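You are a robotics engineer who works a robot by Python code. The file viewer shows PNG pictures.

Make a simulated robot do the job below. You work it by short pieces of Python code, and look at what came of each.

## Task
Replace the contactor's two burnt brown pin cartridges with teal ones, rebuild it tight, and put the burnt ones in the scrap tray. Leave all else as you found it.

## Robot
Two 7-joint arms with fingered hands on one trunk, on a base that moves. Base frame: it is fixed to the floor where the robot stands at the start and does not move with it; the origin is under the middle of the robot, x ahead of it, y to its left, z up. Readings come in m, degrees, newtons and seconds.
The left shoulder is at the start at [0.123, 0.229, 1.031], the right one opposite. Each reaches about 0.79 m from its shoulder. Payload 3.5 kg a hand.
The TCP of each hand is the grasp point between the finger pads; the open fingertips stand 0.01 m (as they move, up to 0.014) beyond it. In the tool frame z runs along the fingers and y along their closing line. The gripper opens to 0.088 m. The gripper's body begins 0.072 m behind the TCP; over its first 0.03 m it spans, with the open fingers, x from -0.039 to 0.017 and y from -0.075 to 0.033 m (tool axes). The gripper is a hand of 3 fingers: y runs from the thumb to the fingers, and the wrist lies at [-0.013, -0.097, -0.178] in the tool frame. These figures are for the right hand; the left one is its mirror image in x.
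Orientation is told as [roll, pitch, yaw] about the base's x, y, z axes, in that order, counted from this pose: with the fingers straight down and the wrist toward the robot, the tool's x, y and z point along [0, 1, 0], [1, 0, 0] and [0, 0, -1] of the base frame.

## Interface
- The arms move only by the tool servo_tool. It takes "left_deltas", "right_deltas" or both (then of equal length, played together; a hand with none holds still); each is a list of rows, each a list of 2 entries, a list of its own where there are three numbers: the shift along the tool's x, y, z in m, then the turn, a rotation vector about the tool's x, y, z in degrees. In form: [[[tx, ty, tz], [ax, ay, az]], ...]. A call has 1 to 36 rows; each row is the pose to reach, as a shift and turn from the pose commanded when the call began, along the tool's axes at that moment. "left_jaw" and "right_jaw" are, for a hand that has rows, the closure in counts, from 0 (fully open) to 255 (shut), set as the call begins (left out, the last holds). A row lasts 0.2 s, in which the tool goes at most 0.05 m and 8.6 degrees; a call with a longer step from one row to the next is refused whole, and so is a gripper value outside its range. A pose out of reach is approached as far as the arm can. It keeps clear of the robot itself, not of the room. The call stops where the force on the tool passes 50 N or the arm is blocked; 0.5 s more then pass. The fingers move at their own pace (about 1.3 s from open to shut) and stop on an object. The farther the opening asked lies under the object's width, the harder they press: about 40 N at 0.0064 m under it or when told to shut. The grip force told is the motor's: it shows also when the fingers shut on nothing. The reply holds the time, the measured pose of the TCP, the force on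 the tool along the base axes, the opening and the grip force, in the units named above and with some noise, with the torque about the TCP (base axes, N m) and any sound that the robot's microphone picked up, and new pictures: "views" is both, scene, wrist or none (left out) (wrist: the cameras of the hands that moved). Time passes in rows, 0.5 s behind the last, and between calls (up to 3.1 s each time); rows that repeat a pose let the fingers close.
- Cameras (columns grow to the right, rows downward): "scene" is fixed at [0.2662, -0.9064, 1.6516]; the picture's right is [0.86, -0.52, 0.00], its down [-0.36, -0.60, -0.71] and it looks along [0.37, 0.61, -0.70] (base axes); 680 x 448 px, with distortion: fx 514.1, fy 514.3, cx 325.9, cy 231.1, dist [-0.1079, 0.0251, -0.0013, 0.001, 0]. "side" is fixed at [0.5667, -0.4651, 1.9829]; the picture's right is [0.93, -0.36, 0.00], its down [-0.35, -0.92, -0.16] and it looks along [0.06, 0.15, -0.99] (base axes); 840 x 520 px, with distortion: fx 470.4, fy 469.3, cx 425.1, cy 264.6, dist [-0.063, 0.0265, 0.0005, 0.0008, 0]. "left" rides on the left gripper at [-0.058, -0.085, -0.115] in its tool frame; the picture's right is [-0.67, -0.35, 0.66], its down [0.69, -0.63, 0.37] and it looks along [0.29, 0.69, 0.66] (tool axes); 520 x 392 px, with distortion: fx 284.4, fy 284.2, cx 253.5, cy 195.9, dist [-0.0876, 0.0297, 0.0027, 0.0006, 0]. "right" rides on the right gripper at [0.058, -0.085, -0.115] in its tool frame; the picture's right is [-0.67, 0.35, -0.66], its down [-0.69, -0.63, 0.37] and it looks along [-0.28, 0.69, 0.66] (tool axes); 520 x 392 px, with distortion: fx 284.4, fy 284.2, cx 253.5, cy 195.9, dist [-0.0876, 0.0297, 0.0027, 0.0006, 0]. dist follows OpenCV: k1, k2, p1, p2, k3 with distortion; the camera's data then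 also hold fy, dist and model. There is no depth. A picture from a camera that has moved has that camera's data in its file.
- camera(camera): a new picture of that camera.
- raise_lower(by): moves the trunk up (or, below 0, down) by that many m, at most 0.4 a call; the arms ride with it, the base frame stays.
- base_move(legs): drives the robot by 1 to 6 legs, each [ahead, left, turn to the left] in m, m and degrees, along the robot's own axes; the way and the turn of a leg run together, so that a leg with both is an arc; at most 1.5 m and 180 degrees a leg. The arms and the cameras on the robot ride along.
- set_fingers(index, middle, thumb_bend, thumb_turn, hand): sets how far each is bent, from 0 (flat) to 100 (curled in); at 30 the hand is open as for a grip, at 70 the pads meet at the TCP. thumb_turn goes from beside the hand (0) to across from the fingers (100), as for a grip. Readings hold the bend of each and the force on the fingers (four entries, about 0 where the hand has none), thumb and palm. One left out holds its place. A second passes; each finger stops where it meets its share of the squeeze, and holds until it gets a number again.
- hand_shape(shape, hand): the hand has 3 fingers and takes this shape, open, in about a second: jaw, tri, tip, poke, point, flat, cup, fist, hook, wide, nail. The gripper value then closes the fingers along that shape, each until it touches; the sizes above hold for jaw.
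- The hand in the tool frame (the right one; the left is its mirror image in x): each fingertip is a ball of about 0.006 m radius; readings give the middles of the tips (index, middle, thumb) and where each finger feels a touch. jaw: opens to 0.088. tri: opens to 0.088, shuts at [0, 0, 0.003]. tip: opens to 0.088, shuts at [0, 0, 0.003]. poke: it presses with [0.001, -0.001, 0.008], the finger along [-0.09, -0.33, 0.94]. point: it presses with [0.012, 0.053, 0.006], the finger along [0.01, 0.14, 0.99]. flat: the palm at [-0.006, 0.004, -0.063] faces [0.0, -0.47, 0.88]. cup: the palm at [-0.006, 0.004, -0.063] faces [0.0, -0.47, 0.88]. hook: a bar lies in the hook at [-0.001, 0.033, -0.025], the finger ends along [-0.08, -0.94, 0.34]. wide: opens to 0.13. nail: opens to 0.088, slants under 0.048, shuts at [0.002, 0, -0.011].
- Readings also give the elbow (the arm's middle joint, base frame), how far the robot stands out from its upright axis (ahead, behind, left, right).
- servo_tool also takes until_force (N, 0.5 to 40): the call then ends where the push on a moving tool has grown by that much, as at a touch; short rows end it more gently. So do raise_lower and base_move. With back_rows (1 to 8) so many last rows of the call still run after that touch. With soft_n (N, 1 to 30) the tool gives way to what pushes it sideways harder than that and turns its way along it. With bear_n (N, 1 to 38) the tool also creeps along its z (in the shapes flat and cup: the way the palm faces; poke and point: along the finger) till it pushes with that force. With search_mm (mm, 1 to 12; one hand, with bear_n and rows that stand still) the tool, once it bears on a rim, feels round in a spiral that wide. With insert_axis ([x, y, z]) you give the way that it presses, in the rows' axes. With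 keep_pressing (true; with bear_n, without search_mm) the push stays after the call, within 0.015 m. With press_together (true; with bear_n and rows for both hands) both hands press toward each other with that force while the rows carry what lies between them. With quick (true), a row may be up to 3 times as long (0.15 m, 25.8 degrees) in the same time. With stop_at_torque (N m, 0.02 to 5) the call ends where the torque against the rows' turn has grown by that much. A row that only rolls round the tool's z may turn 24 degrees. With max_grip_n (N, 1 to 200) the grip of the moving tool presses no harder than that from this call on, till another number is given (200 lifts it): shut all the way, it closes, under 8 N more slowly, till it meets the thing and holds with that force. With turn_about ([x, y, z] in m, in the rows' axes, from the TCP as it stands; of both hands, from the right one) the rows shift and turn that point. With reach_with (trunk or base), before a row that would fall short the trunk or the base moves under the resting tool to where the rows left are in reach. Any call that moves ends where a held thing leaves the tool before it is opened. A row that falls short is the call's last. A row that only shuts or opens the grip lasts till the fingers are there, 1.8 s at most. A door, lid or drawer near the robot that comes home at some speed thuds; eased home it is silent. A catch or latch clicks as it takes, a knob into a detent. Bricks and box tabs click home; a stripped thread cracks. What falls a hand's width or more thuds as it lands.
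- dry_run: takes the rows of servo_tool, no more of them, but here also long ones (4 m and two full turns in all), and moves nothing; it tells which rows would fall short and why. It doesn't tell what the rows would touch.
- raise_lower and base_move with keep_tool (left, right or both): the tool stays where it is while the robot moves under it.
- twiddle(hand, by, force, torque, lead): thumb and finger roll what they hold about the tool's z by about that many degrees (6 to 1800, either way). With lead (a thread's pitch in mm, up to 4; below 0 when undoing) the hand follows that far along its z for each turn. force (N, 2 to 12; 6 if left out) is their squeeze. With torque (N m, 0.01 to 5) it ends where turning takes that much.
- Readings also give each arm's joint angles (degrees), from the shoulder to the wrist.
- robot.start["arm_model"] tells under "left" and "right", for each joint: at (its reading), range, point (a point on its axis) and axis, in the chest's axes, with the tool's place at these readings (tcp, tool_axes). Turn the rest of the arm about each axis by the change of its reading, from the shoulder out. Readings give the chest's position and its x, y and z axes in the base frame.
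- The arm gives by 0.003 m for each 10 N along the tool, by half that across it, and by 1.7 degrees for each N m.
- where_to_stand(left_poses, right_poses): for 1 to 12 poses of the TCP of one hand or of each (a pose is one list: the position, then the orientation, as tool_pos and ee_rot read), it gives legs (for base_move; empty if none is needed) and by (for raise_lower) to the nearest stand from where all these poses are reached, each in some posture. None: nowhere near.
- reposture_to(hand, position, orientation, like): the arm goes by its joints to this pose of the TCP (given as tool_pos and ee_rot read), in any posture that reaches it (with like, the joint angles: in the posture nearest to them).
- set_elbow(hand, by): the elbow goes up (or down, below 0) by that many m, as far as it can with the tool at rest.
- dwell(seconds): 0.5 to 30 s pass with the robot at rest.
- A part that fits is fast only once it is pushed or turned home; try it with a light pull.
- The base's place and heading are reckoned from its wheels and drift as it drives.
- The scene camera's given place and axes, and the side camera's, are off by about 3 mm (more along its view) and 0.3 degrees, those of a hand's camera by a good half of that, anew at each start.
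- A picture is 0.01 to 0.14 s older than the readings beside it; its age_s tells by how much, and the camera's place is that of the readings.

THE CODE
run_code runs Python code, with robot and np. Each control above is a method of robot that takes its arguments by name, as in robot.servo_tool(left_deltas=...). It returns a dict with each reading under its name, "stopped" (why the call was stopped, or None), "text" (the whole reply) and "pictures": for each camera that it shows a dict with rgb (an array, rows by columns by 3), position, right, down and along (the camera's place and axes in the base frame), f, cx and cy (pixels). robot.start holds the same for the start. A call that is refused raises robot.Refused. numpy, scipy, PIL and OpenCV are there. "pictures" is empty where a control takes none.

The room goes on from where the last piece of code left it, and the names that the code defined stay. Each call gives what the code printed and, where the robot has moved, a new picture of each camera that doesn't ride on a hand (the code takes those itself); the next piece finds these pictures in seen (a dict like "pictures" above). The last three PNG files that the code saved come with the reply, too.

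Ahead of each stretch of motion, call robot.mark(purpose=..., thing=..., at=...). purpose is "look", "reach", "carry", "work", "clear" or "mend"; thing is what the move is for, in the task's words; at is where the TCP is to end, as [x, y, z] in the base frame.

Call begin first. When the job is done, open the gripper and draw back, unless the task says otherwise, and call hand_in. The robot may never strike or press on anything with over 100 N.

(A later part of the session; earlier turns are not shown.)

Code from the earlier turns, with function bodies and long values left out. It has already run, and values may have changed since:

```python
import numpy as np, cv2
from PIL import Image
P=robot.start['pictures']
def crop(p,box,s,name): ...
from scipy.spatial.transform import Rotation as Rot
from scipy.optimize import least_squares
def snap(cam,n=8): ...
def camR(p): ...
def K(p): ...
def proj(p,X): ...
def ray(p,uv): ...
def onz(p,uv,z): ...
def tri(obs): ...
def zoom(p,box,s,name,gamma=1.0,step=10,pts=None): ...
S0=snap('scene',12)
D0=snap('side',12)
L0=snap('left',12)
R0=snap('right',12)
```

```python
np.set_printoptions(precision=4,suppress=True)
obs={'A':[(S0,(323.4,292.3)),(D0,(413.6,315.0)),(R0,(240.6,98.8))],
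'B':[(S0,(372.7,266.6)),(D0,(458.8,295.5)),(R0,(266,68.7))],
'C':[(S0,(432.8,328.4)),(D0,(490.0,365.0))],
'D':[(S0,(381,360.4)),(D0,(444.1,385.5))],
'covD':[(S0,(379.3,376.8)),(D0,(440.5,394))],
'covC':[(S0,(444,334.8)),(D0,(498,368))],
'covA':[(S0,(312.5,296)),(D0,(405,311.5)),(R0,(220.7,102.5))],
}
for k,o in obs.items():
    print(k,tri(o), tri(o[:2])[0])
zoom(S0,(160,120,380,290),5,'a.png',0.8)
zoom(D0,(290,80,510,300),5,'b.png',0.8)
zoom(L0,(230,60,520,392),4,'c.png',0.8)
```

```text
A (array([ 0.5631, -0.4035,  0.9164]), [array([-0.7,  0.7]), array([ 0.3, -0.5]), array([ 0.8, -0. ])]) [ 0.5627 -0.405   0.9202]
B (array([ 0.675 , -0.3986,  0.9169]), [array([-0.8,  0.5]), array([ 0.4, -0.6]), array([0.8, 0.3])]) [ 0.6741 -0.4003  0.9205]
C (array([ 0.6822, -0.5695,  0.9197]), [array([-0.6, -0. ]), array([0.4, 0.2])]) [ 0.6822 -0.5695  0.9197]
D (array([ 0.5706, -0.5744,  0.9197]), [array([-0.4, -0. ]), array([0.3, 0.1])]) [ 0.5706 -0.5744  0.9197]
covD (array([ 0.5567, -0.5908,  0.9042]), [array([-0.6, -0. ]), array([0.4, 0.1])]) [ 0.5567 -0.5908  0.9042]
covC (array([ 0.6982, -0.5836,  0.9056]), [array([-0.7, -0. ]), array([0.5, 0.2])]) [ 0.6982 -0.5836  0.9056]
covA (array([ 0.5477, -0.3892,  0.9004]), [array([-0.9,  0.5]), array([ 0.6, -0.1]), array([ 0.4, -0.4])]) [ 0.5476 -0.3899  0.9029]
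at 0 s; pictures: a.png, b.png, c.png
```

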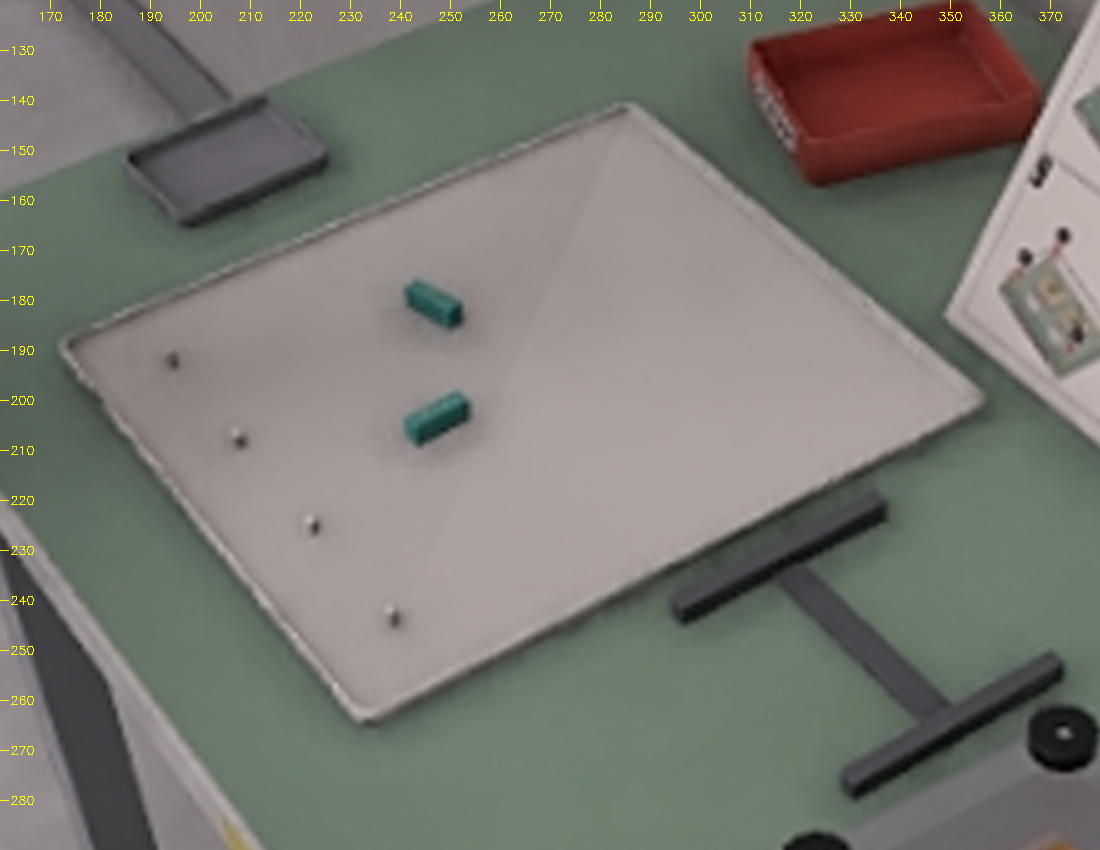

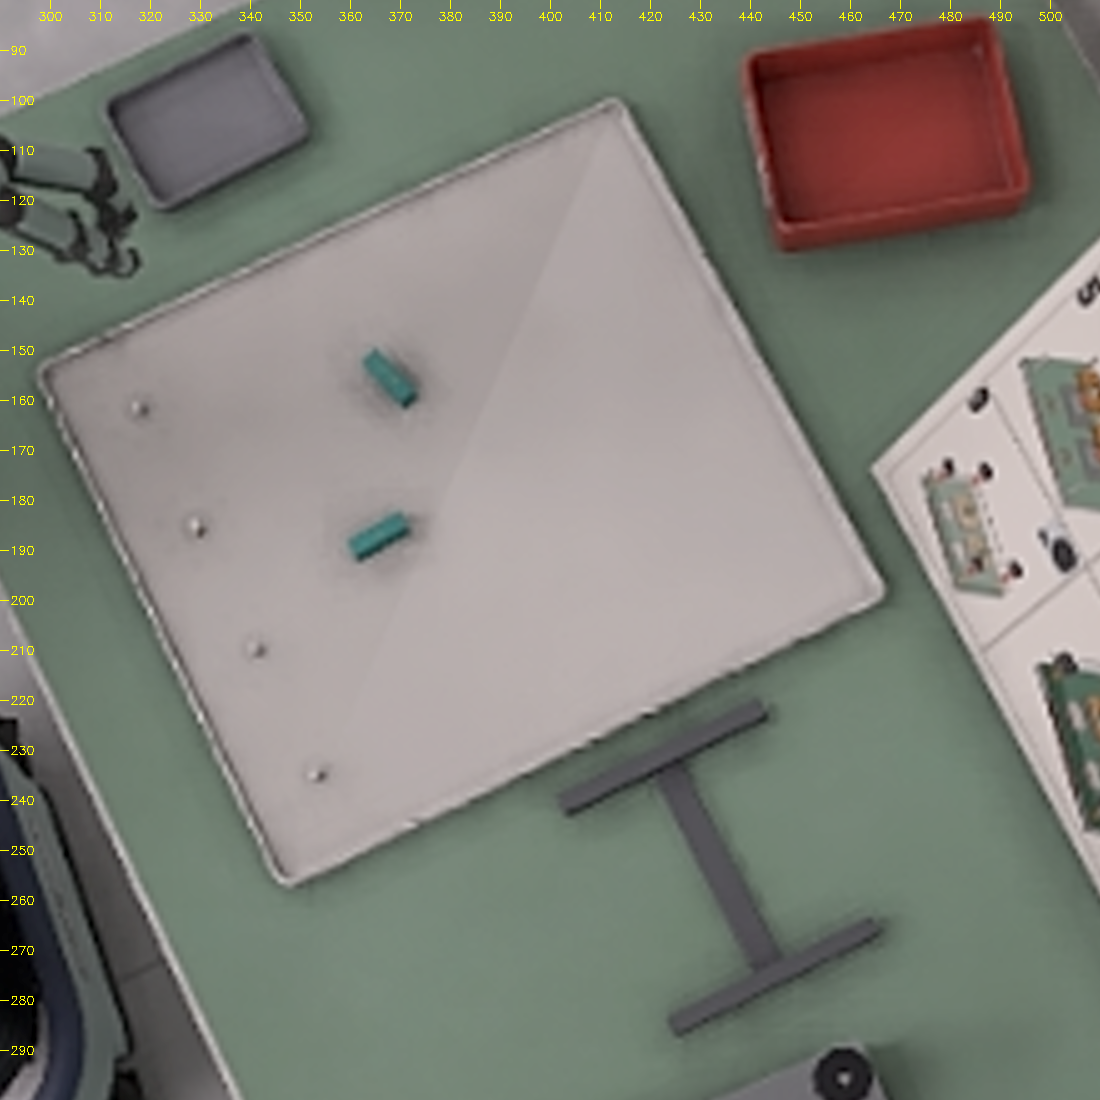

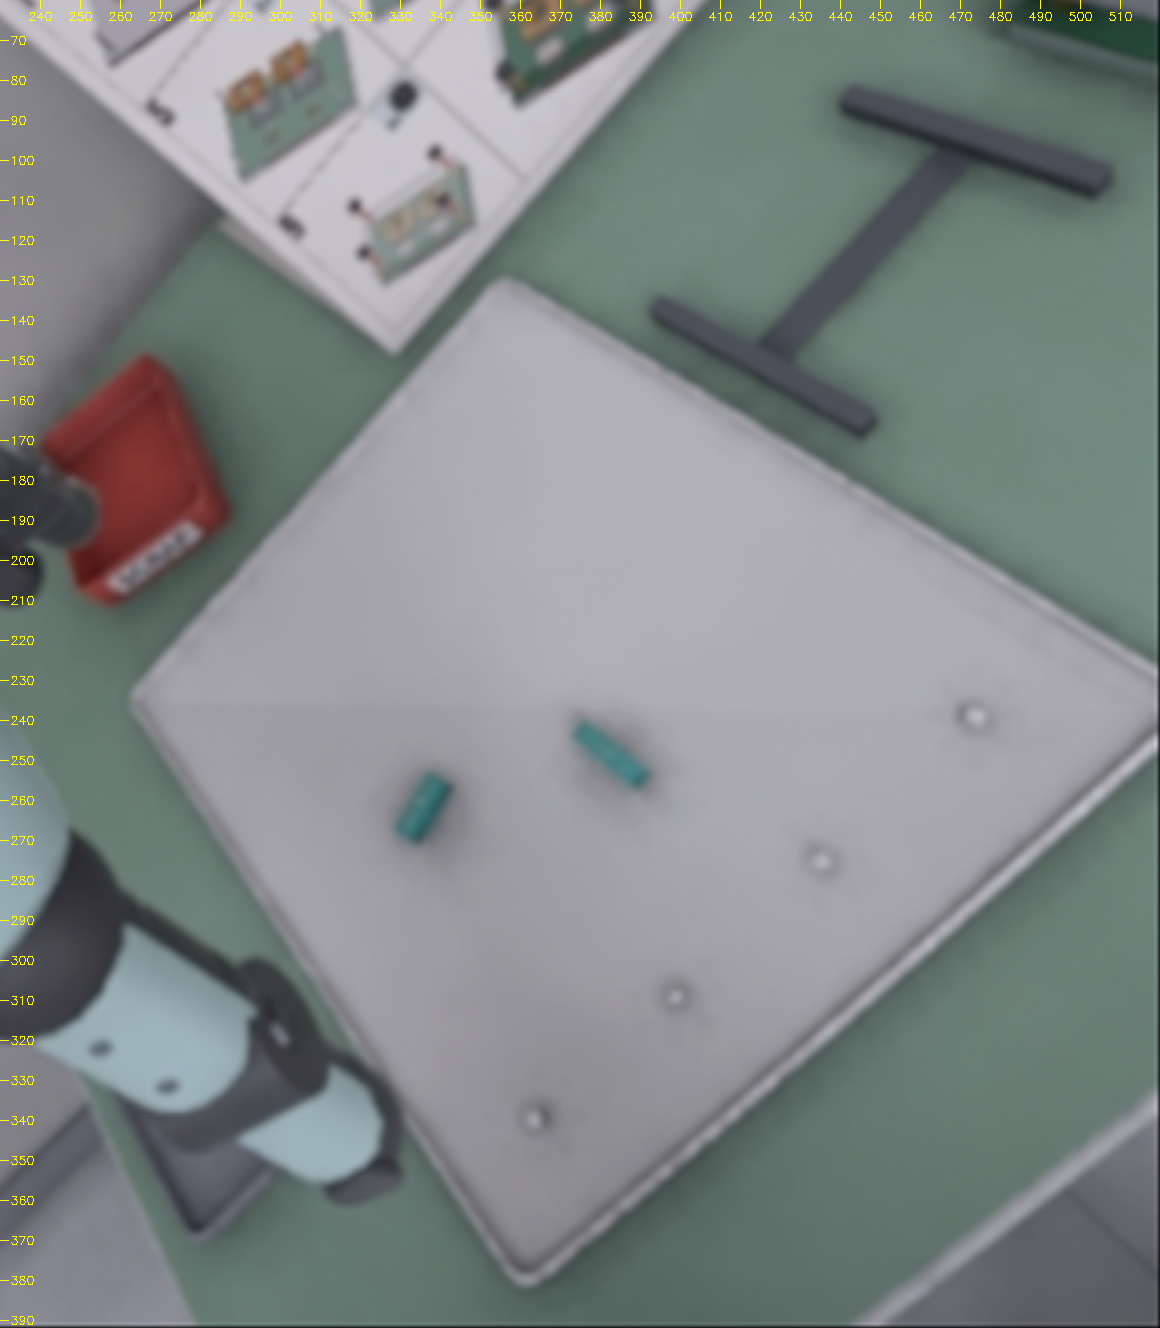

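```python
obs2={'peg1':[(S0,(238.5,242.7)),(D0,(353.3,234.6)),(L0,(474,239))],
'peg2':[(S0,(222.4,224.3)),(D0,(341.2,209.6)),(L0,(435.5,275))],
'peg3':[(S0,(207.6,207.2)),(D0,(329.3,185.2)),(L0,(399,309))],
'peg4':[(S0,(194.3,191.4)),(D0,(317.7,161.4)),(L0,(363.7,339.5))],
't1':[(S0,(247.2,202.3)),(D0,(365.4,186.9)),(L0,(382.6,248.6))],
't2':[(S0,(246.6,179.5)),(D0,(367.7,155.2)),(L0,(335,261.8))],
'trayNR':[(S0,(233.5,263.5)),(D0,(347.6,256.5))],
'trayNL':[(S0,(172.5,189)),(D0,(298,154)),(L0,(361.5,381))],
'trayFL':[(S0,(285.7,140.7)),(D0,(413,100)),(L0,(263,235))],
'trayFR':[(S0,(356.5,199.5)),(D0,(466.5,198.5)),(L0,(356,129.5))],
'H1':[(S0,(295.5,240.8)),(D0,(402.8,241)),(L0,(447,166))],
'H2':[(S0,(336,219.7)),(D0,(442.8,221.6)),(L0,(394,136.5))],
'H3':[(S0,(329.3,275.8)),(D0,(424.6,285.3)),(L0,(506,104))],
'H4':[(S0,(371.5,252)),(D0,(465.3,265.2)),(L0,(441,84))],
'scrap1':[(S0,(322,148.5)),(D0,(446.5,125.5))],
'scrap2':[(S0,(310.5,129)),(D0,(439,92))],
'scrap3':[(S0,(367.5,139)),(D0,(495.5,117))],
'cardBL':[(S0,(349,183)),(D0,(464,173.7)),(L0,(328.5,148))],
}
for k,o in obs2.items():
    print(k,tri(o), tri(o[:2])[0])
def rectify(p,q,W,H,name):
    und=cv2.undistortPoints(np.array(q,float).reshape(-1,1,2),K(p),np.array(p['dist'])).reshape(-1,2)
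    Hm=cv2.getPerspectiveTransform(np.float32([[0,0],[W,0],[W,H],[0,H]]),np.float32(und))
    xx,yy=np.meshgrid(np.arange(W),np.arange(H)); c=np.stack([xx,yy,np.ones_like(xx)],-1).reshape(-1,3)@Hm.T
    c=c/c[:,2:]
    uv,_=cv2.projectPoints(c.reshape(-1,1,3),np.zeros(3),np.zeros(3),K(p),np.array(p['dist']))
    uv=uv.reshape(H,W,2).astype(np.float32)
    Image.fromarray(cv2.remap(p['rgb'],uv[...,0],uv[...,1],cv2.INTER_CUBIC)).save(name)
rectify(S0,[(406.3,65),(572.5,158.3),(484,294.5),(349,183)],1400,1000,'a.png')
zoom(D0,(440,370,570,480),8,'b.png',0.8)
for q in [((406.3,65),(542,96.5)),((572.5,158.3),(652,284)),((484,294.5),(546,325))]:
    print(tri([(S0,q[0]),(D0,q[1])]))
```

```text
peg1 (array([ 0.4943, -0.1676,  0.8733]), [array([-1.1,  0.7]), array([ 0.1, -0.4]), array([-0.8, -1.6])]) [ 0.4949 -0.1702  0.8776]
peg2 (array([ 0.4871, -0.0983,  0.874 ]), [array([-1. ,  0.6]), array([ 0. , -0.3]), array([-0.8, -1.5])]) [ 0.4879 -0.1006  0.8774]
peg3 (array([ 0.4798, -0.0291,  0.8745]), [array([-1. ,  0.5]), array([-0. , -0.2]), array([-0.9, -1.7])]) [ 0.4808 -0.0313  0.8775]
peg4 (array([0.4732, 0.0398, 0.8749]), [array([-1.1,  0.4]), array([ 0.2, -0.2]), array([-0.5, -1.5])]) [0.4741 0.0376 0.8776]
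t1 (array([ 0.5617, -0.0668,  0.879 ]), [array([-1.1,  0.9]), array([-0. , -0.3]), array([-1.2, -1.7])]) [ 0.5625 -0.0697  0.8838]
t2 (array([0.5948, 0.0085, 0.8794]), [array([-1.1,  0.8]), array([ 0.1, -0.3]), array([-0.9, -1.5])]) [0.5953 0.0052 0.8843]
trayNR (array([ 0.4635, -0.2148,  0.8729]), [array([-0.3, -0. ]), array([0.3, 0. ])]) [ 0.4635 -0.2148  0.8729]
trayNL (array([0.4319, 0.0764, 0.8742]), [array([-1. ,  0.4]), array([-0.1,  0.1]), array([-1.2, -2.1])]) [0.4334 0.0753 0.8756]
trayFL (array([0.754 , 0.1122, 0.8704]), [array([-1.2,  1.2]), array([ 0.3, -0.2]), array([-1.1, -1.2])]) [0.7533 0.1073 0.8776]
trayFR (array([ 0.7839, -0.1809,  0.8714]), [array([-1. ,  1.2]), array([ 0.2, -0.2]), array([-1.1, -1. ])]) [ 0.7832 -0.1833  0.8771]
H1 (array([ 0.6004, -0.2242,  0.8708]), [array([-1.1,  1.3]), array([-0.1, -0.6]), array([-1.2, -1.8])]) [ 0.6007 -0.2274  0.8775]
H2 (array([ 0.7085, -0.2134,  0.8706]), [array([-0.9,  1.3]), array([-0. , -0.6]), array([-0.8, -1.4])]) [ 0.7077 -0.2168  0.8776]
H3 (array([ 0.6117, -0.3441,  0.872 ]), [array([-0.9,  1. ]), array([ 0.1, -0.5]), array([-0.7, -1.2])]) [ 0.6115 -0.3462  0.8773]
H4 (array([ 0.7208, -0.3329,  0.8698]), [array([-0.9,  1.1]), array([ 0.3, -0.7]), array([-0.3, -1.2])]) [ 0.7195 -0.3356  0.8764]
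scrap1 (array([0.8027, 0.0035, 0.8976]), [array([-0.5, -0. ]), array([0.5, 0.1])]) [0.8027 0.0035 0.8976]
scrap2 (array([0.819 , 0.0925, 0.8996]), [array([-1.1, -0.1]), array([1.2, 0.3])]) [0.819  0.0925 0.8996]
scrap3 (array([ 0.9261, -0.0172,  0.8945]), [array([-0.7, -0. ]), array([0.7, 0.2])]) [ 0.9261 -0.0172  0.8945]
cardBL (array([ 0.8035, -0.1178,  0.8676]), [array([-1.3,  1.2]), array([ 0.5, -0.4]), array([-0.8, -1. ])]) [ 0.8022 -0.1215  0.8744]
(array([ 0.9506, -0.1071,  1.1325]), [array([-0.9,  0. ]), array([1. , 0.2])])
(array([ 0.9954, -0.5217,  1.1301]), [array([-1.1,  0.1]), array([1. , 0.4])])
(array([ 0.8469, -0.5364,  0.8681]), [array([-1., -0.]), array([0.8, 0.3])])
at 0 s; pictures: a.png, b.png
```

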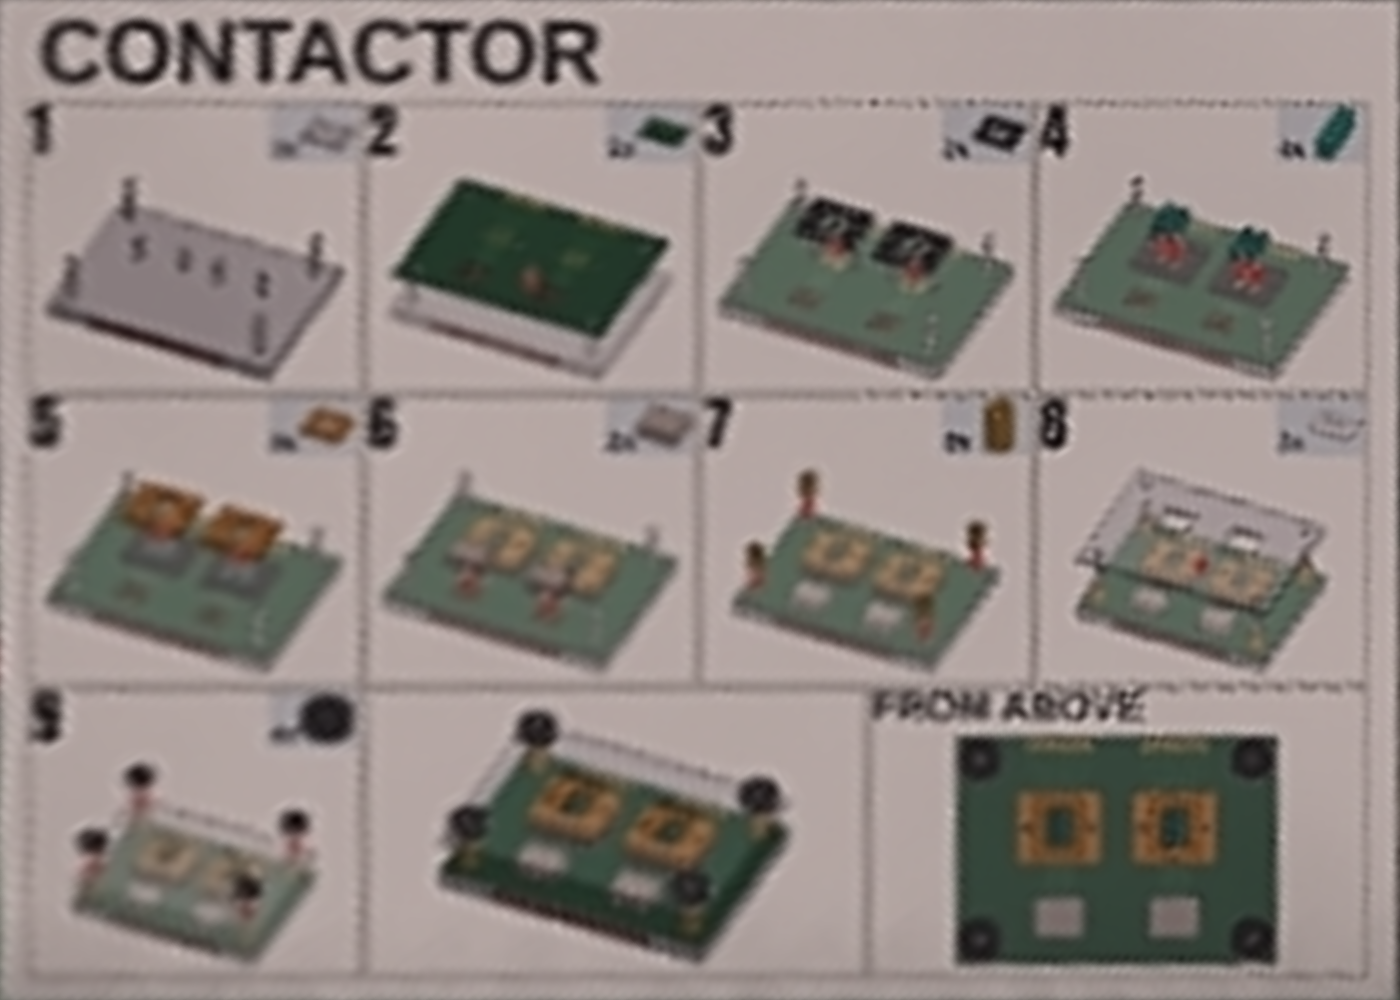

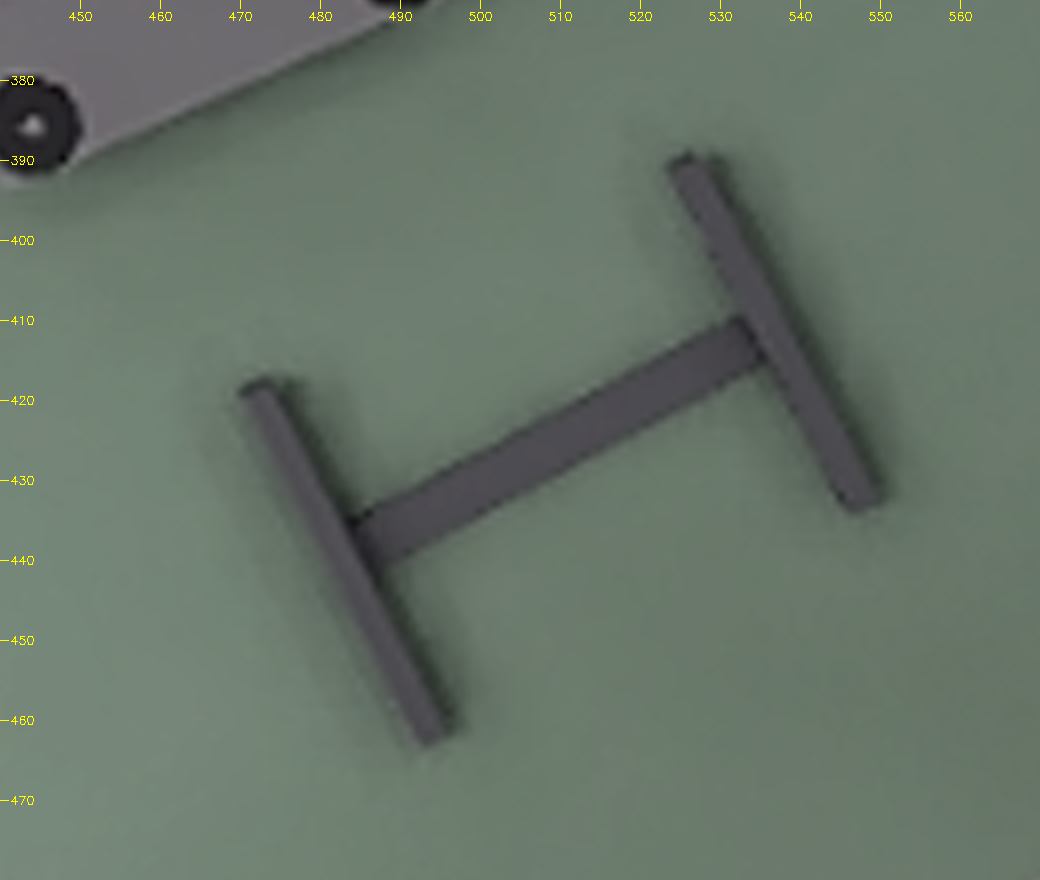

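```python
def topview(p,x0,x1,y0,y1,z,s,name,gamma=0.8,grid=0.05,pts=None):
    # picture: up = +x, left = +y
    W=int((y1-y0)*s);H=int((x1-x0)*s)
    uu,vv=np.meshgrid(np.arange(W),np.arange(H))
    X=np.stack([x1-vv/s,y1-uu/s,np.full(uu.shape,z)],-1).reshape(-1,3)
    c=(X-p['position'])@camR(p).T
    x=c[:,0]/c[:,2];y=c[:,1]/c[:,2];k1,k2,p1,p2,k3=p['dist'];r2=x*x+y*y
    f=1+k1*r2+k2*r2*r2
    u=(x*f+2*p1*x*y+p2*(r2+2*x*x))*p['f']+p['cx'];v=(y*f+p1*(r2+2*y*y)+2*p2*x*y)*p['fy']+p['cy']
    u[c[:,2]<=0]=-1
    im=cv2.remap(p['rgb'],u.reshape(H,W).astype(np.float32),v.reshape(H,W).astype(np.float32),cv2.INTER_CUBIC)
    im=(255*(im/255.)**gamma).astype(np.uint8).copy()
    for i in range(int(np.ceil(x0/grid)),int(np.floor(x1/grid))+1):
        yy=int(round((x1-i*grid)*s)); cv2.line(im,(0,yy),(10,yy),(255,255,0),1); cv2.putText(im,'%.3f'%(i*grid),(12,yy+4),0,0.4,(255,255,0),1)
    for i in range(int(np.ceil(y0/grid)),int(np.floor(y1/grid))+1):
        xx=int(round((y1-i*grid)*s)); cv2.line(im,(xx,0),(xx,10),(255,255,0),1); cv2.putText(im,'%.3f'%(i*grid),(xx-22,22),0,0.4,(255,255,0),1)
    if pts is not None:
        for q in pts: cv2.drawMarker(im,(int(round((y1-q[1])*s)),int(round((x1-q[0])*s))),(255,0,255),cv2.MARKER_CROSS,11,1)
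    if name: Image.fromarray(im).save(name)
    return im
topview(D0,-0.2,1.15,-1.05,0.45,0.864,800,'a.png',grid=0.1)
topview(D0,-0.4,0.8,-0.7,0.6,0.2,800,'b.png',grid=0.1)
st=robot.start
AM=st['arm_model']
B0=np.array([[0,1,0],[1,0,0],[0,0,-1.]]).T
def Rt(rpy): return Rot.from_euler('xyz',rpy,degrees=True).as_matrix()@B0
def rpy_of(R): return Rot.from_matrix(R@B0.T).as_euler('xyz',degrees=True)
def fk(h,q,cp,cR):
    m=AM[h];R=np.eye(3);t=np.zeros(3);pts=[]
    for i in range(7):
        a=np.array(m['axis'][i]);a=a/np.linalg.norm(a);p=np.array(m['point'][i])
        pts.append(cp+cR@(R@p+t))
        Ri=Rot.from_rotvec(a*np.radians(q[i]-m['at'][i])).as_matrix()
        t=t+R@(p-Ri@p);R=R@Ri
    return cp+cR@(R@np.array(m['tcp'])+t), cR@R@np.array(m['tool_axes']).T, pts
cp=np.array(st['chest position']);cR=np.array(st['chest axes']).T
for h in('left','right'):
    p,R,pts=fk(h,st[h+'_joint angles'],cp,cR);print(p,rpy_of(R),np.array(pts))
rp=[[0.563,-0.404,0.912,0,0,0],[0.675,-0.399,0.912,0,0,0],[0.682,-0.57,0.912,0,0,0],[0.571,-0.575,0.912,0,0,0],[0.635,-0.485,0.9,0,0,90],[0.635,-0.45,0.89,0,0,0],[0.562,-0.067,0.88,0,0,90]]
print(robot.where_to_stand(right_poses=rp))
print(robot.where_to_stand(right_poses=rp[:4],left_poses=[[0.635,-0.45,0.89,0,0,0],[0.638,-0.52,0.89,0,0,0],[0.84,0.04,0.91,0,-20,0]]))
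```

```text
[ 0.4618 -0.0526  1.2167] [-0.0227 -0.0987  0.0661] [[ 0.1063  0.1727  0.998 ]
 [ 0.1238  0.2286  1.0314]
 [ 0.1749  0.2329  1.1057]
 [ 0.2945  0.2144  1.2807]
 [ 0.3273  0.1403  1.332 ]
 [ 0.3646 -0.04    1.3943]
 [ 0.3978 -0.04    1.3505]]
[ 0.324  -0.4532  1.0068] [-0.0023 -0.0919 -0.0316] [[ 0.1064 -0.1733  0.998 ]
 [ 0.0933 -0.238   1.0116]
 [ 0.0506 -0.317   1.0208]
 [-0.0275 -0.5112  1.0588]
 [ 0.0551 -0.5145  1.1073]
 [ 0.2269 -0.4658  1.1845]
 [ 0.2601 -0.4659  1.1405]]
{'stopped': None, 'text': 'legs: [[0.15, -0.15, 0.0]]\nby: 0.0', 'legs': [[0.15, -0.15, 0.0]], 'by': 0.0, 'pictures': {}}
{'stopped': None, 'text': 'legs: [[0.15, -0.375, 0.0]]\nby: 0.0', 'legs': [[0.15, -0.375, 0.0]], 'by': 0.0, 'pictures': {}}
at 0 s; pictures: scene, side, a.png, b.png
```

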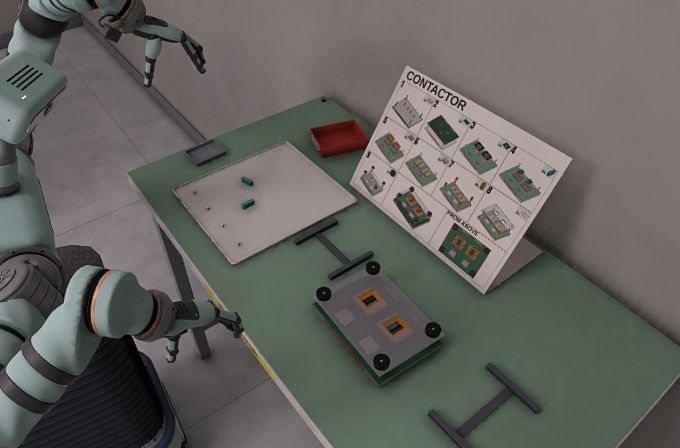

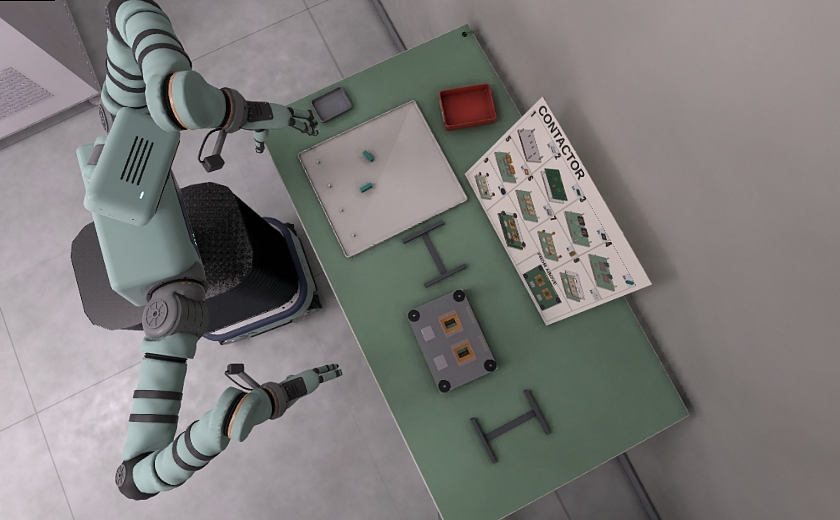

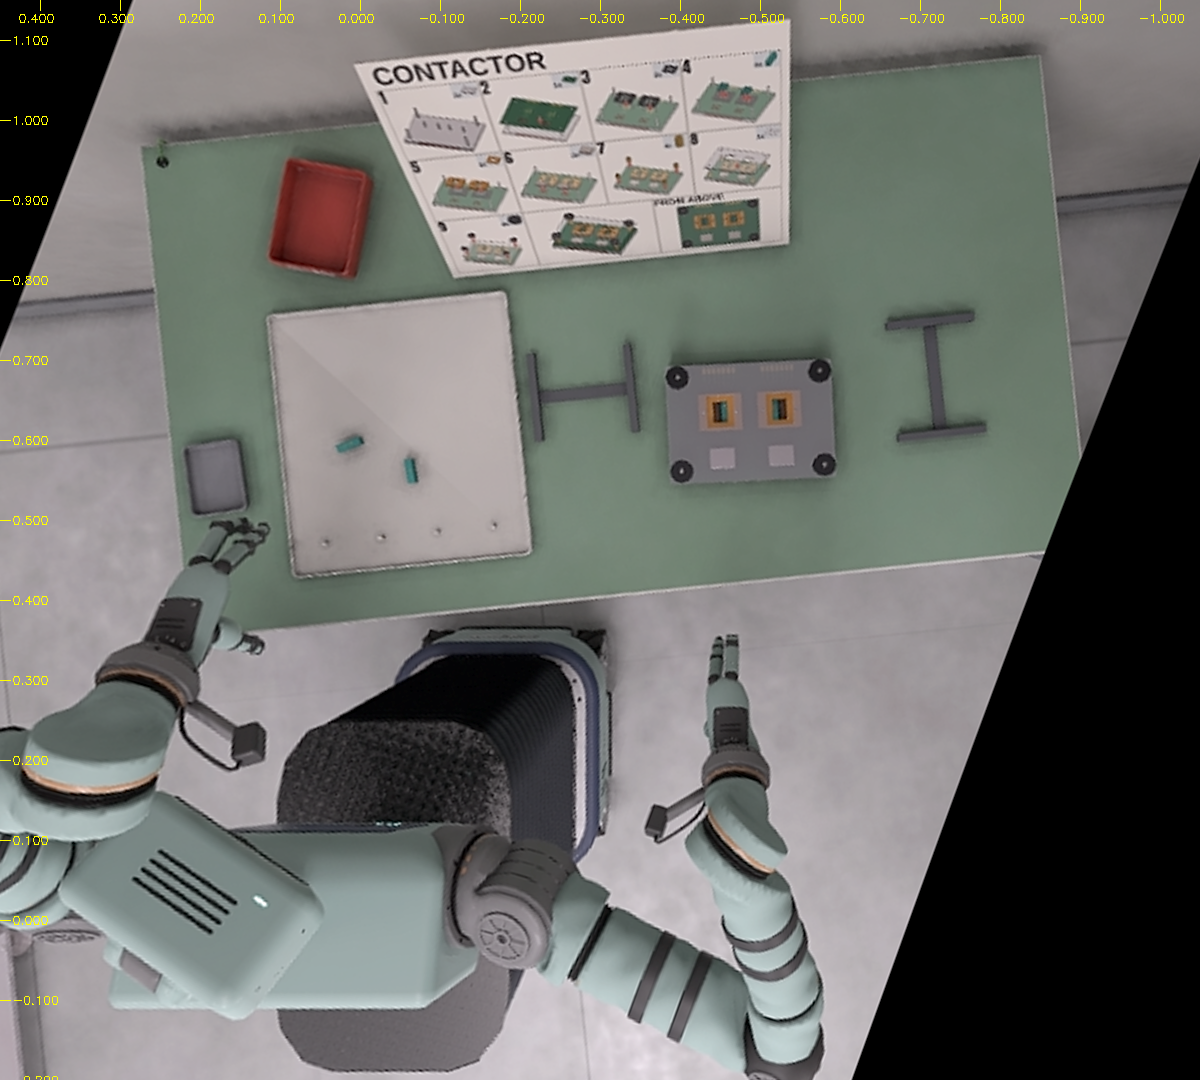

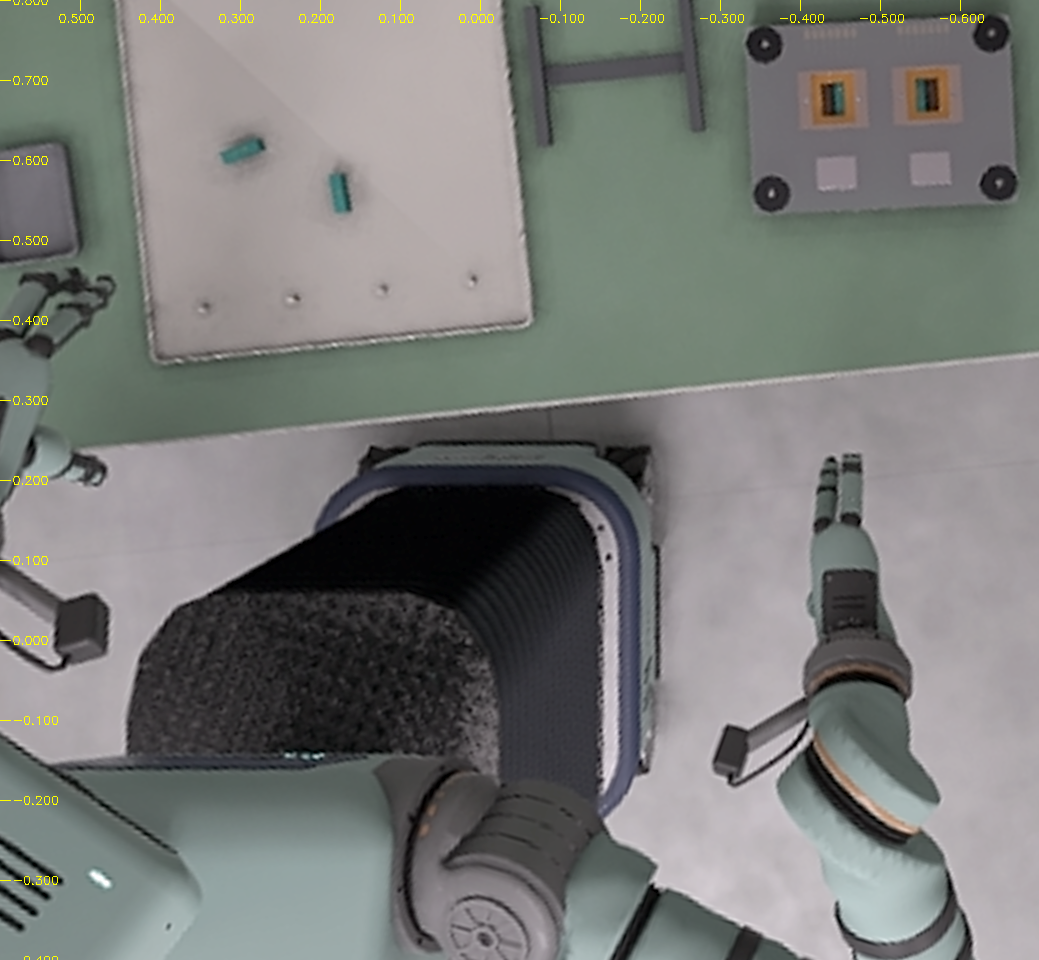

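```python
def ik(h,p,R,q0,cp,cR,w=0.002):
    lo=np.array(AM[h]['range'])[:,0]+1;hi=np.array(AM[h]['range'])[:,1]-1
    mid=(lo+hi)/2;half=(hi-lo)/2
    def res(q):
        pp,RR,_=fk(h,q,cp,cR)
        return np.r_[(pp-p)*10,Rot.from_matrix(RR@R.T).as_rotvec()*2,w*10*((q-mid)/half)**3, w*(q-q0)/60]
    s=least_squares(res,np.clip(q0,lo+.1,hi-.1),bounds=(lo,hi),max_nfev=60,x_scale=30)
    pp,RR,pts=fk(h,s.x,cp,cR)
    return s.x,np.linalg.norm(pp-p),pts[3],min((s.x-lo).min(),(hi-s.x).min())
import time
t0=time.time()
qR=np.array(st['right_joint angles']);qL=np.array(st['left_joint angles'])
np.set_printoptions(precision=3,suppress=True,linewidth=160)
for dz in (0,0.15):
  for bx,by in ((0.14,-0.36),):
    c=cp+[bx,by,dz]
    print('stand',bx,by,dz)
    q=qR
    for t in [[0.563,-0.404,0.912,0,0,0],[0.563,-0.404,0.912,0,0,45],[0.675,-0.399,0.912,0,0,0],[0.682,-0.57,0.912,0,0,0],[0.571,-0.575,0.912,0,0,0],[0.635,-0.485,0.9,0,0,45],[0.635,-0.485,0.9,0,0,92],[0.67,-0.72,0.88,0,0,92],[0.67,-0.72,0.88,0,0,0],[0.65,-0.28,0.88,0,0,92]]:
        q,e,el,mg=ik('right',np.array(t[:3]),Rt(t[3:]),q,c,cR);print('R',t,q.round(0),round(e,4),el,round(mg))
    q=qL
    for t in [[0.6,-0.3,1.1,0,0,0],[0.635,-0.435,0.89,0,0,2],[0.64,-0.535,0.89,0,0,2],[0.64,-0.535,0.89,0,0,-88],[0.85,0.04,0.91,0,0,0],[0.562,-0.067,0.88,0,0,6],[0.595,0.008,0.88,0,0,-66]]:
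        q,e,el,mg=ik('left',np.array(t[:3]),Rt(t[3:]),q,c,cR);print('L',t,q.round(0),round(e,4),el,round(mg))
print(time.time()-t0)
```

```text
stand 0.14 -0.36 0
R [0.563, -0.404, 0.912, 0, 0, 0] [-46. 146.  90. 136. 100. -83. 125.] 0.0344 [ 0.445 -0.763  1.151] 0
R [0.563, -0.404, 0.912, 0, 0, 45] [-50. 146.  90. 130.  99. -59.  69.] 0.0035 [ 0.45  -0.766  1.139] 0
R [0.675, -0.399, 0.912, 0, 0, 0] [-55. 146.  90. 120.  90. -72. 107.] 0.0517 [ 0.456 -0.769  1.124] 0
R [0.682, -0.57, 0.912, 0, 0, 0] [-33. 138.  60. 116.  99. -65.  89.] 0.0 [ 0.405 -0.795  1.163] 8
R [0.571, -0.575, 0.912, 0, 0, 0] [-20. 125.  57. 141. 101. -77. 104.] 0.0 [ 0.349 -0.838  1.153] 2
R [0.635, -0.485, 0.9, 0, 0, 45] [-37. 140.  64. 119. 111. -42.  36.] 0.0 [ 0.416 -0.787  1.16 ] 6
R [0.635, -0.485, 0.9, 0, 0, 92] [-53. 144.  77. 100. 159. -62. -39.] 0.0 [ 0.448 -0.779  1.126] 2
R [0.67, -0.72, 0.88, 0, 0, 92] [-65. 126.  80.  84. 163. -84. -57.] 0.008 [ 0.383 -0.846  1.097] 0
R [0.67, -0.72, 0.88, 0, 0, 0] [-13. 117.  30. 116.  97. -54.  62.] 0.0 [ 0.326 -0.864  1.122] 27
R [0.65, -0.28, 0.88, 0, 0, 92] [-64. 146.  90. 117. 125. -29. -21.] 0.1114 [ 0.462 -0.777  1.097] 0
L [0.6, -0.3, 1.1, 0, 0, 0] [ 145.   61.  -74.  112.  137. -117.  122.] 0.0 [ 0.471 -0.009  1.216] 24
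L [0.635, -0.435, 0.89, 0, 0, 2] [ 128.   31.  -86.  106.  104. -103.  139.] 0.0 [ 0.555 -0.145  1.126] 32
L [0.64, -0.535, 0.89, 0, 0, 2] [ 128.   12.  -83.   81.  105. -106.  134.] 0.0 [ 0.541 -0.24   1.101] 34
L [0.64, -0.535, 0.89, 0, 0, -88] [102.  16. -53.  78. 108. -86.  16.] 0.0 [ 0.569 -0.176  0.982] 38
L [0.85, 0.04, 0.91, 0, 0, 0] [ 80.  67. -31.  67.  92. -90.  39.] 0.0 [0.485 0.088 0.991] 64
L [0.562, -0.067, 0.88, 0, 0, 6] [-38. 107.  65. 143.  93. -80.  97.] 0.0002 [0.293 0.163 1.093] 0
L [0.595, 0.008, 0.88, 0, 0, -66] [ 18.  83.  20. 109. 143. -98. -12.] 0.0 [0.306 0.176 0.964] 20
stand 0.14 -0.36 0.15
R [0.563, -0.404, 0.912, 0, 0, 0] [-65. 146.  76. 139.  63. -69. 130.] 0.0632 [ 0.462 -0.78   1.237] 0
R [0.563, -0.404, 0.912, 0, 0, 45] [-65. 146.  73. 134.  53. -40.  82.] 0.0363 [ 0.462 -0.781  1.235] 0
R [0.675, -0.399, 0.912, 0, 0, 0] [-65. 146.  76. 123.  61. -54. 115.] 0.0843 [ 0.462 -0.78   1.237] 0
R [0.682, -0.57, 0.912, 0, 0, 0] [-56. 146.  57. 116.  64. -54. 111.] 0.0 [ 0.457 -0.777  1.259] 0
R [0.571, -0.575, 0.912, 0, 0, 0] [-49. 138.  49. 141.  55. -67. 130.] 0.0 [ 0.425 -0.805  1.271] 2
R [0.635, -0.485, 0.9, 0, 0, 45] [-65. 146.  67. 118.  65. -30.  59.] 0.0038 [ 0.462 -0.782  1.233] 0
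R [0.635, -0.485, 0.9, 0, 0, 92] [-65. 146.  67. 105. 149. -35. -59.] 0.0199 [ 0.462 -0.782  1.233] 0
R [0.67, -0.72, 0.88, 0, 0, 92] [-65. 135.  55.  86. 163. -56. -81.] 0.0181 [ 0.417 -0.827  1.234] 0
R [0.67, -0.72, 0.88, 0, 0, 0] [-35. 146.   8. 112. 163.  19. -29.] 0.005 [ 0.429 -0.78   1.303] 0
R [0.65, -0.28, 0.88, 0, 0, 92] [-65. 146.  73. 120. 113. -13. -28.] 0.1628 [ 0.462 -0.781  1.236] 0
L [0.6, -0.3, 1.1, 0, 0, 0] [ 131.   60.  -81.  130.  113. -104.  133.] 0.0 [ 0.508 -0.002  1.311] 13
L [0.635, -0.435, 0.89, 0, 0, 2] [ 100.   22.  -84.  103.   80. -112.  143.] 0.0 [ 0.57  -0.144  1.115] 28
L [0.64, -0.535, 0.89, 0, 0, 2] [ 104.    4.  -82.   79.   80. -107.  136.] 0.0 [ 0.547 -0.242  1.113] 26
L [0.64, -0.535, 0.89, 0, 0, -88] [ 89.  14. -63.  76.  95. -68.   4.] 0.0 [ 0.553 -0.167  1.057] 36
L [0.85, 0.04, 0.91, 0, 0, 0] [ 64.  60. -29.  67.  78. -71.  33.] 0.0 [0.469 0.085 1.065] 64
L [0.562, -0.067, 0.88, 0, 0, 6] [  11.   52.   -0.  143.   64. -109.   81.] 0.002 [0.265 0.114 0.956] 0
L [0.595, 0.008, 0.88, 0, 0, -66] [ 14.  66.   9. 107. 122. -90. -25.] 0.0 [0.287 0.154 1.023] 36
3.6375107765197754
at 0 s; pictures: none, as the robot has not moved
```

```python
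for dz in (0,0.12):
  for bx,by in ((0.12,-0.36),):
    c=cp+[bx,by,dz]
    print('stand',bx,by,dz)
    for t in [[0.563,-0.404,0.912,0,0,0],[0.563,-0.404,0.912,0,0,45],[0.675,-0.399,0.912,0,0,0],[0.675,-0.399,0.912,0,0,45],[0.682,-0.57,0.912,0,0,0],[0.571,-0.575,0.912,0,0,0],[0.571,-0.575,0.912,0,0,45],[0.635,-0.485,0.9,0,0,45],[0.635,-0.485,0.9,0,0,92],[0.67,-0.72,0.88,0,0,92],[0.67,-0.72,0.88,0,0,0],[0.65,-0.28,0.88,0,0,92],[0.5,-0.5,0.87,0,0,45]]:
        q,e,el,mg=ik('right',np.array(t[:3]),Rt(t[3:]),np.array([70,70,-30,100,90,-90,60.]),c,cR);print('R',t,q.round(0),round(e,4),el,round(mg))
```

```text
stand 0.12 -0.36 0
R [0.563, -0.404, 0.912, 0, 0, 0] [ 130.   54.  -85.  134.  108. -104.  142.] 0.0 [ 0.503 -0.694  1.154] 9
R [0.563, -0.404, 0.912, 0, 0, 45] [100.  62. -57. 133. 101. -88.  78.] 0.0 [ 0.499 -0.765  1.045] 10
R [0.675, -0.399, 0.912, 0, 0, 0] [ 117.   51.  -78.  111.  100. -102.  120.] 0.0 [ 0.526 -0.694  1.097] 32
R [0.675, -0.399, 0.912, 0, 0, 45] [ 98.  55. -56. 109. 101. -84.  56.] 0.0 [ 0.517 -0.739  1.025] 34
R [0.682, -0.57, 0.912, 0, 0, 0] [ 98.  80. -63. 120.  97. -93.  95.] 0.0 [ 0.437 -0.828  1.066] 23
R [0.571, -0.575, 0.912, 0, 0, 0] [  72.   82.  -27.  143.  111. -117.  114.] 0.0001 [ 0.403 -0.856  1.016] 0
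R [0.571, -0.575, 0.912, 0, 0, 45] [ 54.  89. -13. 133. 117. -81.  40.] 0.0 [ 0.353 -0.88   1.014] 10
R [0.635, -0.485, 0.9, 0, 0, 45] [ 87.  73. -49. 122. 104. -80.  50.] 0.0 [ 0.456 -0.817  1.02 ] 21
R [0.635, -0.485, 0.9, 0, 0, 92] [ 80.  61. -37. 104. 136. -97.  -3.] 0.0 [ 0.481 -0.788  0.972] 27
R [0.67, -0.72, 0.88, 0, 0, 92] [  66.   76.  -25.   78.  157. -120.  -30.] 0.0 [ 0.412 -0.85   0.98 ] 6
R [0.67, -0.72, 0.88, 0, 0, 0] [ 49.  95. -20. 116.  96. -78.  64.] 0.0 [ 0.332 -0.886  1.031] 27
R [0.65, -0.28, 0.88, 0, 0, 92] [ 93.  28. -46.  85. 115. -93.   7.] 0.0 [ 0.548 -0.618  0.956] 48
R [0.5, -0.5, 0.87, 0, 0, 45] [  54.   36.   -3.  143.  141. -160.   98.] 0.0191 [ 0.444 -0.733  0.817] 0
stand 0.12 -0.36 0.12
R [0.563, -0.404, 0.912, 0, 0, 0] [ 107.   47.  -88.  134.   87. -111.  151.] 0.0 [ 0.539 -0.686  1.16 ] 9
R [0.563, -0.404, 0.912, 0, 0, 45] [ 74.  53. -54. 134.  78. -91.  75.] 0.0 [ 0.486 -0.763  1.038] 9
R [0.675, -0.399, 0.912, 0, 0, 0] [  96.   45.  -74.  112.   80. -104.  122.] 0.0 [ 0.536 -0.695  1.108] 31
R [0.675, -0.399, 0.912, 0, 0, 45] [ 81.  50. -57. 110.  82. -77.  53.] 0.0 [ 0.507 -0.741  1.06 ] 33
R [0.682, -0.57, 0.912, 0, 0, 0] [ 72.  71. -53. 121.  76. -91.  96.] 0.0 [ 0.438 -0.83   1.089] 22
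R [0.571, -0.575, 0.912, 0, 0, 0] [  35.   33.   -6.  143.   91. -155.  103.] 0.0023 [ 0.359 -0.742  0.879] 0
R [0.571, -0.575, 0.912, 0, 0, 45] [ 35.  76. -15. 135.  93. -75.  35.] 0.0 [ 0.337 -0.877  1.047] 8
R [0.635, -0.485, 0.9, 0, 0, 45] [ 66.  64. -46. 123.  83. -75.  47.] 0.0 [ 0.443 -0.815  1.047] 20
R [0.635, -0.485, 0.9, 0, 0, 92] [ 65.  56. -38. 104. 121. -89. -14.] 0.0 [ 0.459 -0.787  1.02 ] 39
R [0.67, -0.72, 0.88, 0, 0, 92] [  51.   65.  -17.   76.  141. -113.  -41.] 0.0 [ 0.402 -0.838  1.024] 22
R [0.67, -0.72, 0.88, 0, 0, 0] [ 38.  85. -26. 115.  74. -67.  66.] 0.0 [ 0.332 -0.886  1.089] 28
R [0.65, -0.28, 0.88, 0, 0, 92] [ 83.  26. -54.  84. 104. -79.  -4.] 0.0 [ 0.53  -0.626  1.017] 48
R [0.5, -0.5, 0.87, 0, 0, 45] [  24.    8.   -1.  143.   96. -151.   49.] 0.0138 [ 0.292 -0.632  0.822] 0
at 0 s; pictures: none, as the robot has not moved
```

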